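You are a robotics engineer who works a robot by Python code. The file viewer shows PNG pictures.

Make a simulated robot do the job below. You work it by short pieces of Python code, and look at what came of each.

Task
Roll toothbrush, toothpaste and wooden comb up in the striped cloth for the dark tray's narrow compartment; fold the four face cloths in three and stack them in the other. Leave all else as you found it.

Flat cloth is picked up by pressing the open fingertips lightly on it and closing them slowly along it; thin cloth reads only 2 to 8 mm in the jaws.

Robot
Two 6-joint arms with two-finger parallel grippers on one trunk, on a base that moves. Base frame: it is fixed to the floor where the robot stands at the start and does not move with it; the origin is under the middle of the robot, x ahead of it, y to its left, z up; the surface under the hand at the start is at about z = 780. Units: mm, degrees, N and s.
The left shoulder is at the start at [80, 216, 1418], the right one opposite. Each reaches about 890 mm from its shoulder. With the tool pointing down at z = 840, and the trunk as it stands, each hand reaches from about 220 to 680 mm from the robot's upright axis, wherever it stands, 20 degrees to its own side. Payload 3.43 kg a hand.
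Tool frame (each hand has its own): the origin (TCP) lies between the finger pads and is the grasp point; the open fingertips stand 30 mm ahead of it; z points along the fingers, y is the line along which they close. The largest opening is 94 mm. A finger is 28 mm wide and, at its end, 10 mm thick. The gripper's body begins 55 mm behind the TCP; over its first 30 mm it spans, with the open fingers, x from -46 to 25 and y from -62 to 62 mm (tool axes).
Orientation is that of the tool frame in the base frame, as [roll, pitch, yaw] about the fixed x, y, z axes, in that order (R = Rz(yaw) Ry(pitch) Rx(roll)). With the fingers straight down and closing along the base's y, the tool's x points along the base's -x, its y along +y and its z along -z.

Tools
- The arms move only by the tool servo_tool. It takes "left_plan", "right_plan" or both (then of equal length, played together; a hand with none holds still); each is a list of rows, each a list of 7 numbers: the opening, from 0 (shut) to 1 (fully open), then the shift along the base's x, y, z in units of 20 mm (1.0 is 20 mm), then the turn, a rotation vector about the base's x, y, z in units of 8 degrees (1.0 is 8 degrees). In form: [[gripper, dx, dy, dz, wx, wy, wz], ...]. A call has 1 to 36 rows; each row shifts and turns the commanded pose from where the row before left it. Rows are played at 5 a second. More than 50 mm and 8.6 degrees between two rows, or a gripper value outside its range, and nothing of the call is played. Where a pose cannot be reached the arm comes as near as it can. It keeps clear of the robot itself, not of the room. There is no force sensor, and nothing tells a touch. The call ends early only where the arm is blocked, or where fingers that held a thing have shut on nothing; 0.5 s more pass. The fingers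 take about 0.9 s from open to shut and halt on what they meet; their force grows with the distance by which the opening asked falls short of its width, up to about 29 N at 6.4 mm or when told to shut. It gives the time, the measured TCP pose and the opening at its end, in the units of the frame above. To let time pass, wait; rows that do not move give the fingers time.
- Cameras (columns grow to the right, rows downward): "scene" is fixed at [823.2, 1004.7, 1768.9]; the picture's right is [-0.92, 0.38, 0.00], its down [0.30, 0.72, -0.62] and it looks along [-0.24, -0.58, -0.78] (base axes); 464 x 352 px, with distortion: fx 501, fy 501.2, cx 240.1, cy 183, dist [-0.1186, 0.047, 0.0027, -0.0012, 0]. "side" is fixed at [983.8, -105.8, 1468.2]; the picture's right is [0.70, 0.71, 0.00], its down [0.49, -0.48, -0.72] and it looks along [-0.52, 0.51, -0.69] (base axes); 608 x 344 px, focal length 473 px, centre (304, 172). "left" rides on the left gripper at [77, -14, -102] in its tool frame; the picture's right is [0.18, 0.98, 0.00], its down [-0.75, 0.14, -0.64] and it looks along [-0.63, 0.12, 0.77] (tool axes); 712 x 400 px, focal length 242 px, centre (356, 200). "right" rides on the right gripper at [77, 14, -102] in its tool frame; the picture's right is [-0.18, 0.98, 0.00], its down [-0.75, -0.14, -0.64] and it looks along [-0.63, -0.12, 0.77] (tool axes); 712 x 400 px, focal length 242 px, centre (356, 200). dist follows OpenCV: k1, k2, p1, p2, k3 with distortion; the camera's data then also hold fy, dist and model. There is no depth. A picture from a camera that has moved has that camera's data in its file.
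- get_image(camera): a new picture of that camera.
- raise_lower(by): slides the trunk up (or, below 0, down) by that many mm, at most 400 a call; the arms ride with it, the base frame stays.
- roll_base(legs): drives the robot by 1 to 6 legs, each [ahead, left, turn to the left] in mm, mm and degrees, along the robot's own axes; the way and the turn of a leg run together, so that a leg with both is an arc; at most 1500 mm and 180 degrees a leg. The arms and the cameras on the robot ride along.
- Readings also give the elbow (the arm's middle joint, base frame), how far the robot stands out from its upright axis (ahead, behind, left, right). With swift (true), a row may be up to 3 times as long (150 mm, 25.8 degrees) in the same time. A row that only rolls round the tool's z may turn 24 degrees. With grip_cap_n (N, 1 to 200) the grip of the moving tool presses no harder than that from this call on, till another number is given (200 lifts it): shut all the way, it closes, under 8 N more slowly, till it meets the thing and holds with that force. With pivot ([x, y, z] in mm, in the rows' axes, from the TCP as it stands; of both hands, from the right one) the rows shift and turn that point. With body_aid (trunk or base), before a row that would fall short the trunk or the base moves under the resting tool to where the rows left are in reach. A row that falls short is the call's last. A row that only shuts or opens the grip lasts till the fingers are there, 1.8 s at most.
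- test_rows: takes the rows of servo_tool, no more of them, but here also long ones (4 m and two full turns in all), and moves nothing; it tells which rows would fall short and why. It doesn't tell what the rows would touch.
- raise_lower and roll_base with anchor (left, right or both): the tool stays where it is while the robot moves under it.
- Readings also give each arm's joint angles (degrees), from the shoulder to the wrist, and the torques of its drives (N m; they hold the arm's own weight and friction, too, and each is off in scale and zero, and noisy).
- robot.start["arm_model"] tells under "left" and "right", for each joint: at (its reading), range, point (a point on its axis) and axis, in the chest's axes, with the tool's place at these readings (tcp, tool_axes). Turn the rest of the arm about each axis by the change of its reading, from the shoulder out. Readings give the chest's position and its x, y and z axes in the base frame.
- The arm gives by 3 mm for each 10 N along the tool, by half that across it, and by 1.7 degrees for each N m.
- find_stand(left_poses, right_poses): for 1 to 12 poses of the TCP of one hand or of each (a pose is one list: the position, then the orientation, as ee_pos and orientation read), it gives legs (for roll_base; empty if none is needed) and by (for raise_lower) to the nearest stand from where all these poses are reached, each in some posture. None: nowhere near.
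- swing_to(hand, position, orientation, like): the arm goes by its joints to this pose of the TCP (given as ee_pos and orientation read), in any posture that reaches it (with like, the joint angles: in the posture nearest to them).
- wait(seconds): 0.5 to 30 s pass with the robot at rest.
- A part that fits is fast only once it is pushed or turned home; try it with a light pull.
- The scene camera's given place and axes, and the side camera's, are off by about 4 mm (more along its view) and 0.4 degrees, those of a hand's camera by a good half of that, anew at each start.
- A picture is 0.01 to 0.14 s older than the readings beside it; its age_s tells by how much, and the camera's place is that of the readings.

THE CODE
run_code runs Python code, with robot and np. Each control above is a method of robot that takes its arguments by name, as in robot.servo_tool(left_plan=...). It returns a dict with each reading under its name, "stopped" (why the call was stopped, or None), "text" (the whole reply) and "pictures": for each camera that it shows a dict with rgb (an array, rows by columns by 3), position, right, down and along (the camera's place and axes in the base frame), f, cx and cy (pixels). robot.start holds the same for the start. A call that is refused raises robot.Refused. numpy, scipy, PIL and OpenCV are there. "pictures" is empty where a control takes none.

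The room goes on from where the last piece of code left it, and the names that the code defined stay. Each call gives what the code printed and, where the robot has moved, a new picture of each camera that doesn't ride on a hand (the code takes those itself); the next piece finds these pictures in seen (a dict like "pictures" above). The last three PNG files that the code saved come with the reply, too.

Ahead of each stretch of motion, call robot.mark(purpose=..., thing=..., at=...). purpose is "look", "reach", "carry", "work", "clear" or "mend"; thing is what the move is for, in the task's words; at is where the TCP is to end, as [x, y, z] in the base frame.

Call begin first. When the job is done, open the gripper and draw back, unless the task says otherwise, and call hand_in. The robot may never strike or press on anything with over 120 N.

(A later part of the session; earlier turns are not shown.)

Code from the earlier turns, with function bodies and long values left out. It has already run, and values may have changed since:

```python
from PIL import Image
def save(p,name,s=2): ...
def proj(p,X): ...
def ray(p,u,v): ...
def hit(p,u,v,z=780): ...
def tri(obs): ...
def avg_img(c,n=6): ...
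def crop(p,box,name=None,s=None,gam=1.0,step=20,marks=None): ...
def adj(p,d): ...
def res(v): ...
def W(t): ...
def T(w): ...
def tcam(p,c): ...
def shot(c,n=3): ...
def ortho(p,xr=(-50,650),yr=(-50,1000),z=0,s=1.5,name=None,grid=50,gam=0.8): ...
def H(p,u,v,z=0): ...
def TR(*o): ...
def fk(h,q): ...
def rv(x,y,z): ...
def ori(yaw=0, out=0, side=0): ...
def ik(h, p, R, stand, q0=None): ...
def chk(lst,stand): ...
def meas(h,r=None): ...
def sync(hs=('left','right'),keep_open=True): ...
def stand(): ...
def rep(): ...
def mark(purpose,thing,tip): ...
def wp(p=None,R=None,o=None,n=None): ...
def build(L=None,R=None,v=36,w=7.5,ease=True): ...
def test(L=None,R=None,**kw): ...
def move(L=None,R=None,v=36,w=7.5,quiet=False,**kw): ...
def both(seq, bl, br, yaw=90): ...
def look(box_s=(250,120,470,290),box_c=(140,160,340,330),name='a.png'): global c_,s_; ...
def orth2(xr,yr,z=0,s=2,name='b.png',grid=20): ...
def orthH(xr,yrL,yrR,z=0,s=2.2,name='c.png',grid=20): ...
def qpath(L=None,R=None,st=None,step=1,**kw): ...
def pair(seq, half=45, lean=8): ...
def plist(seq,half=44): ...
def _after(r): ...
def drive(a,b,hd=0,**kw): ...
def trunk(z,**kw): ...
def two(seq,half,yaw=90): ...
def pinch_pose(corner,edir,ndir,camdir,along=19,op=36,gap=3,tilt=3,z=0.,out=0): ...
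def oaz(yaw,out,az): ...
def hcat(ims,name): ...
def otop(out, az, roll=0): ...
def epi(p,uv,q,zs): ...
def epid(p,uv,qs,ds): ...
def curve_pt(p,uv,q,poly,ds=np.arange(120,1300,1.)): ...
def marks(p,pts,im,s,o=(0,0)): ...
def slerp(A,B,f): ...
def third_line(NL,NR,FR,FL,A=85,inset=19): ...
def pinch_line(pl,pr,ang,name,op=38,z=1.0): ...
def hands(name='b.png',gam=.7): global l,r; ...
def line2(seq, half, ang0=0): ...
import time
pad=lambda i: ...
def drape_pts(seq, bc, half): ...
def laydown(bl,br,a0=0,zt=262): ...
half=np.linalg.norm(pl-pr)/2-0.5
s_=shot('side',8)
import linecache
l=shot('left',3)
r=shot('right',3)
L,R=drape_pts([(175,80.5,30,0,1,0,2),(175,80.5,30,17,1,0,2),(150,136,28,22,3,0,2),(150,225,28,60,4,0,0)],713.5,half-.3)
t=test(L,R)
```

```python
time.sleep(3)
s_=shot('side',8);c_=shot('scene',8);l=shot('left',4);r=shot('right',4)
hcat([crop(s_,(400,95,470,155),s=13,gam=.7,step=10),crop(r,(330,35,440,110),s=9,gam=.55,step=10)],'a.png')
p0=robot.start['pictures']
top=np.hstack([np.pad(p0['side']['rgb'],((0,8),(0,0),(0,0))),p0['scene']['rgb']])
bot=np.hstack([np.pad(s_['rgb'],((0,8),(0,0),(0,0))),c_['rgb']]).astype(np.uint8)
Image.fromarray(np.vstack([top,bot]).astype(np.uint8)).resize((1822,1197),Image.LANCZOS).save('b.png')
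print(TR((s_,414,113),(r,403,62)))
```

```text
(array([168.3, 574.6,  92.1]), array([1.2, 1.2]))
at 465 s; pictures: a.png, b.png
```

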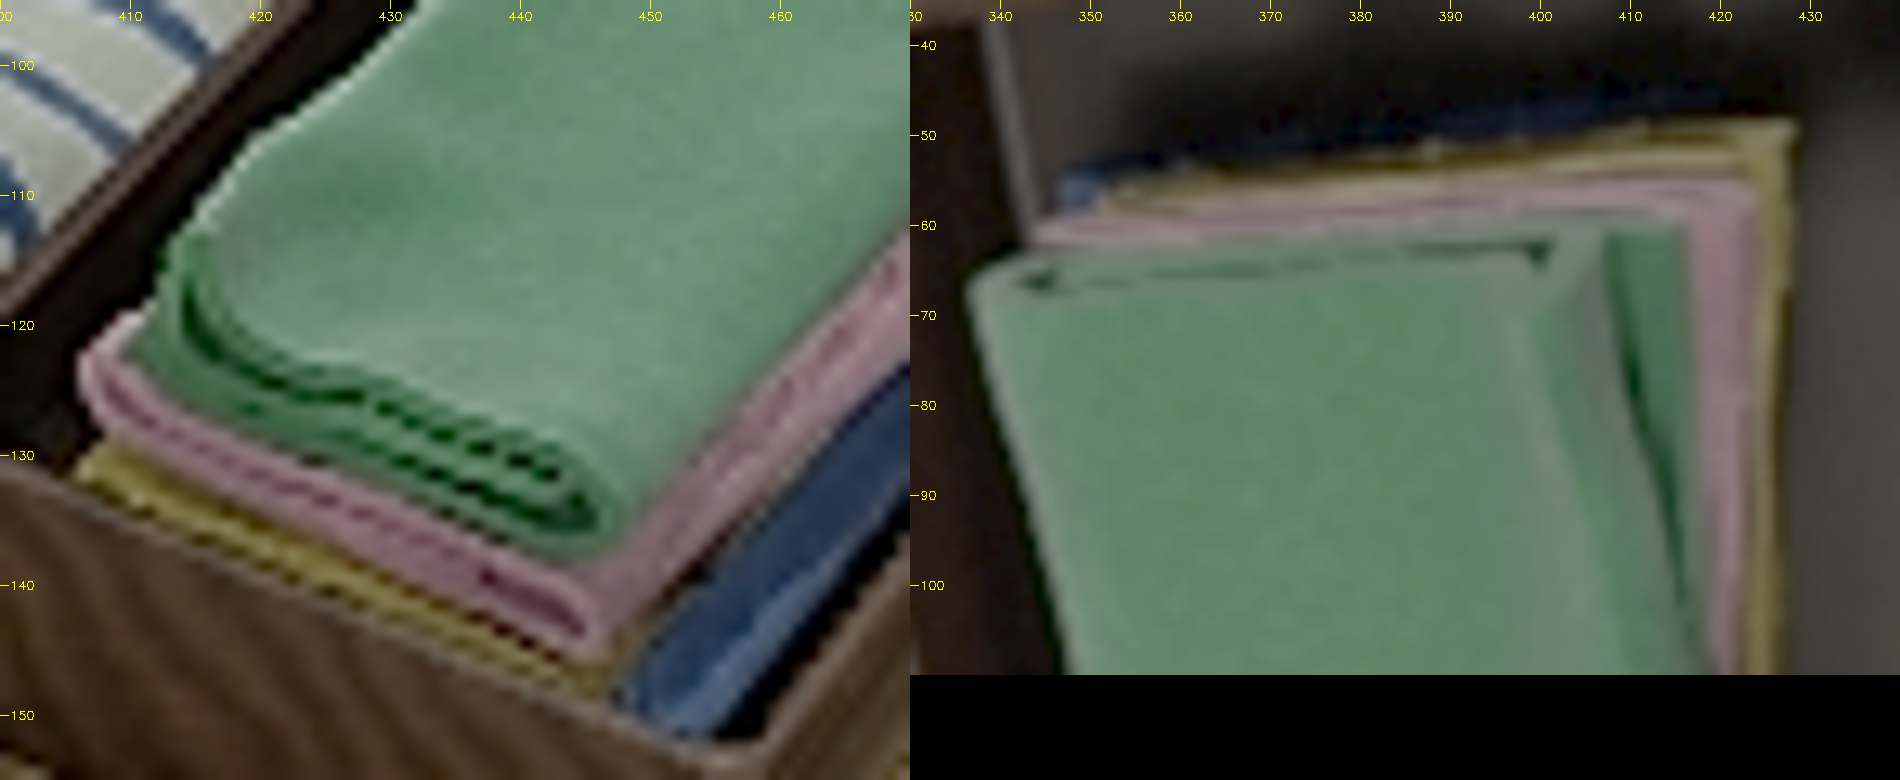

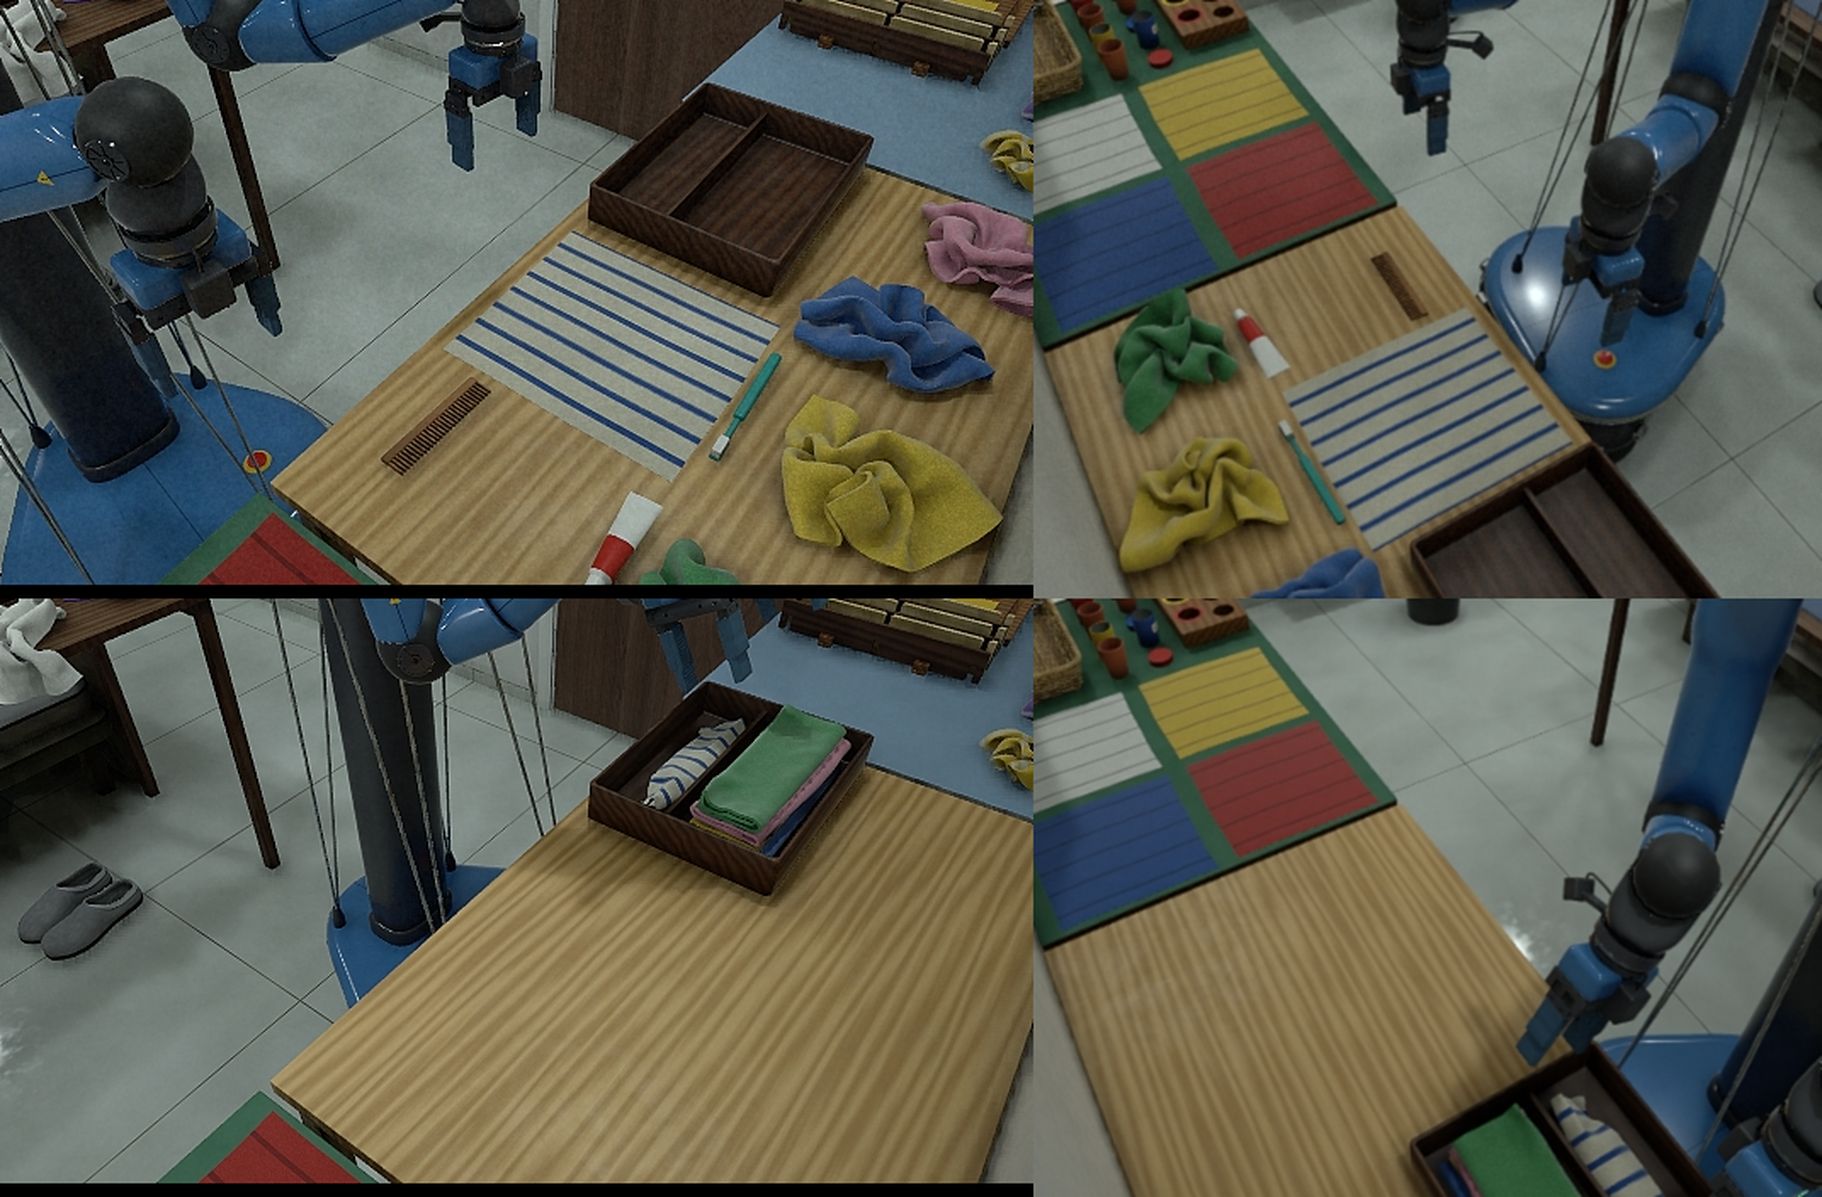

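Request:
hand_in()

```text
Handed in.
```

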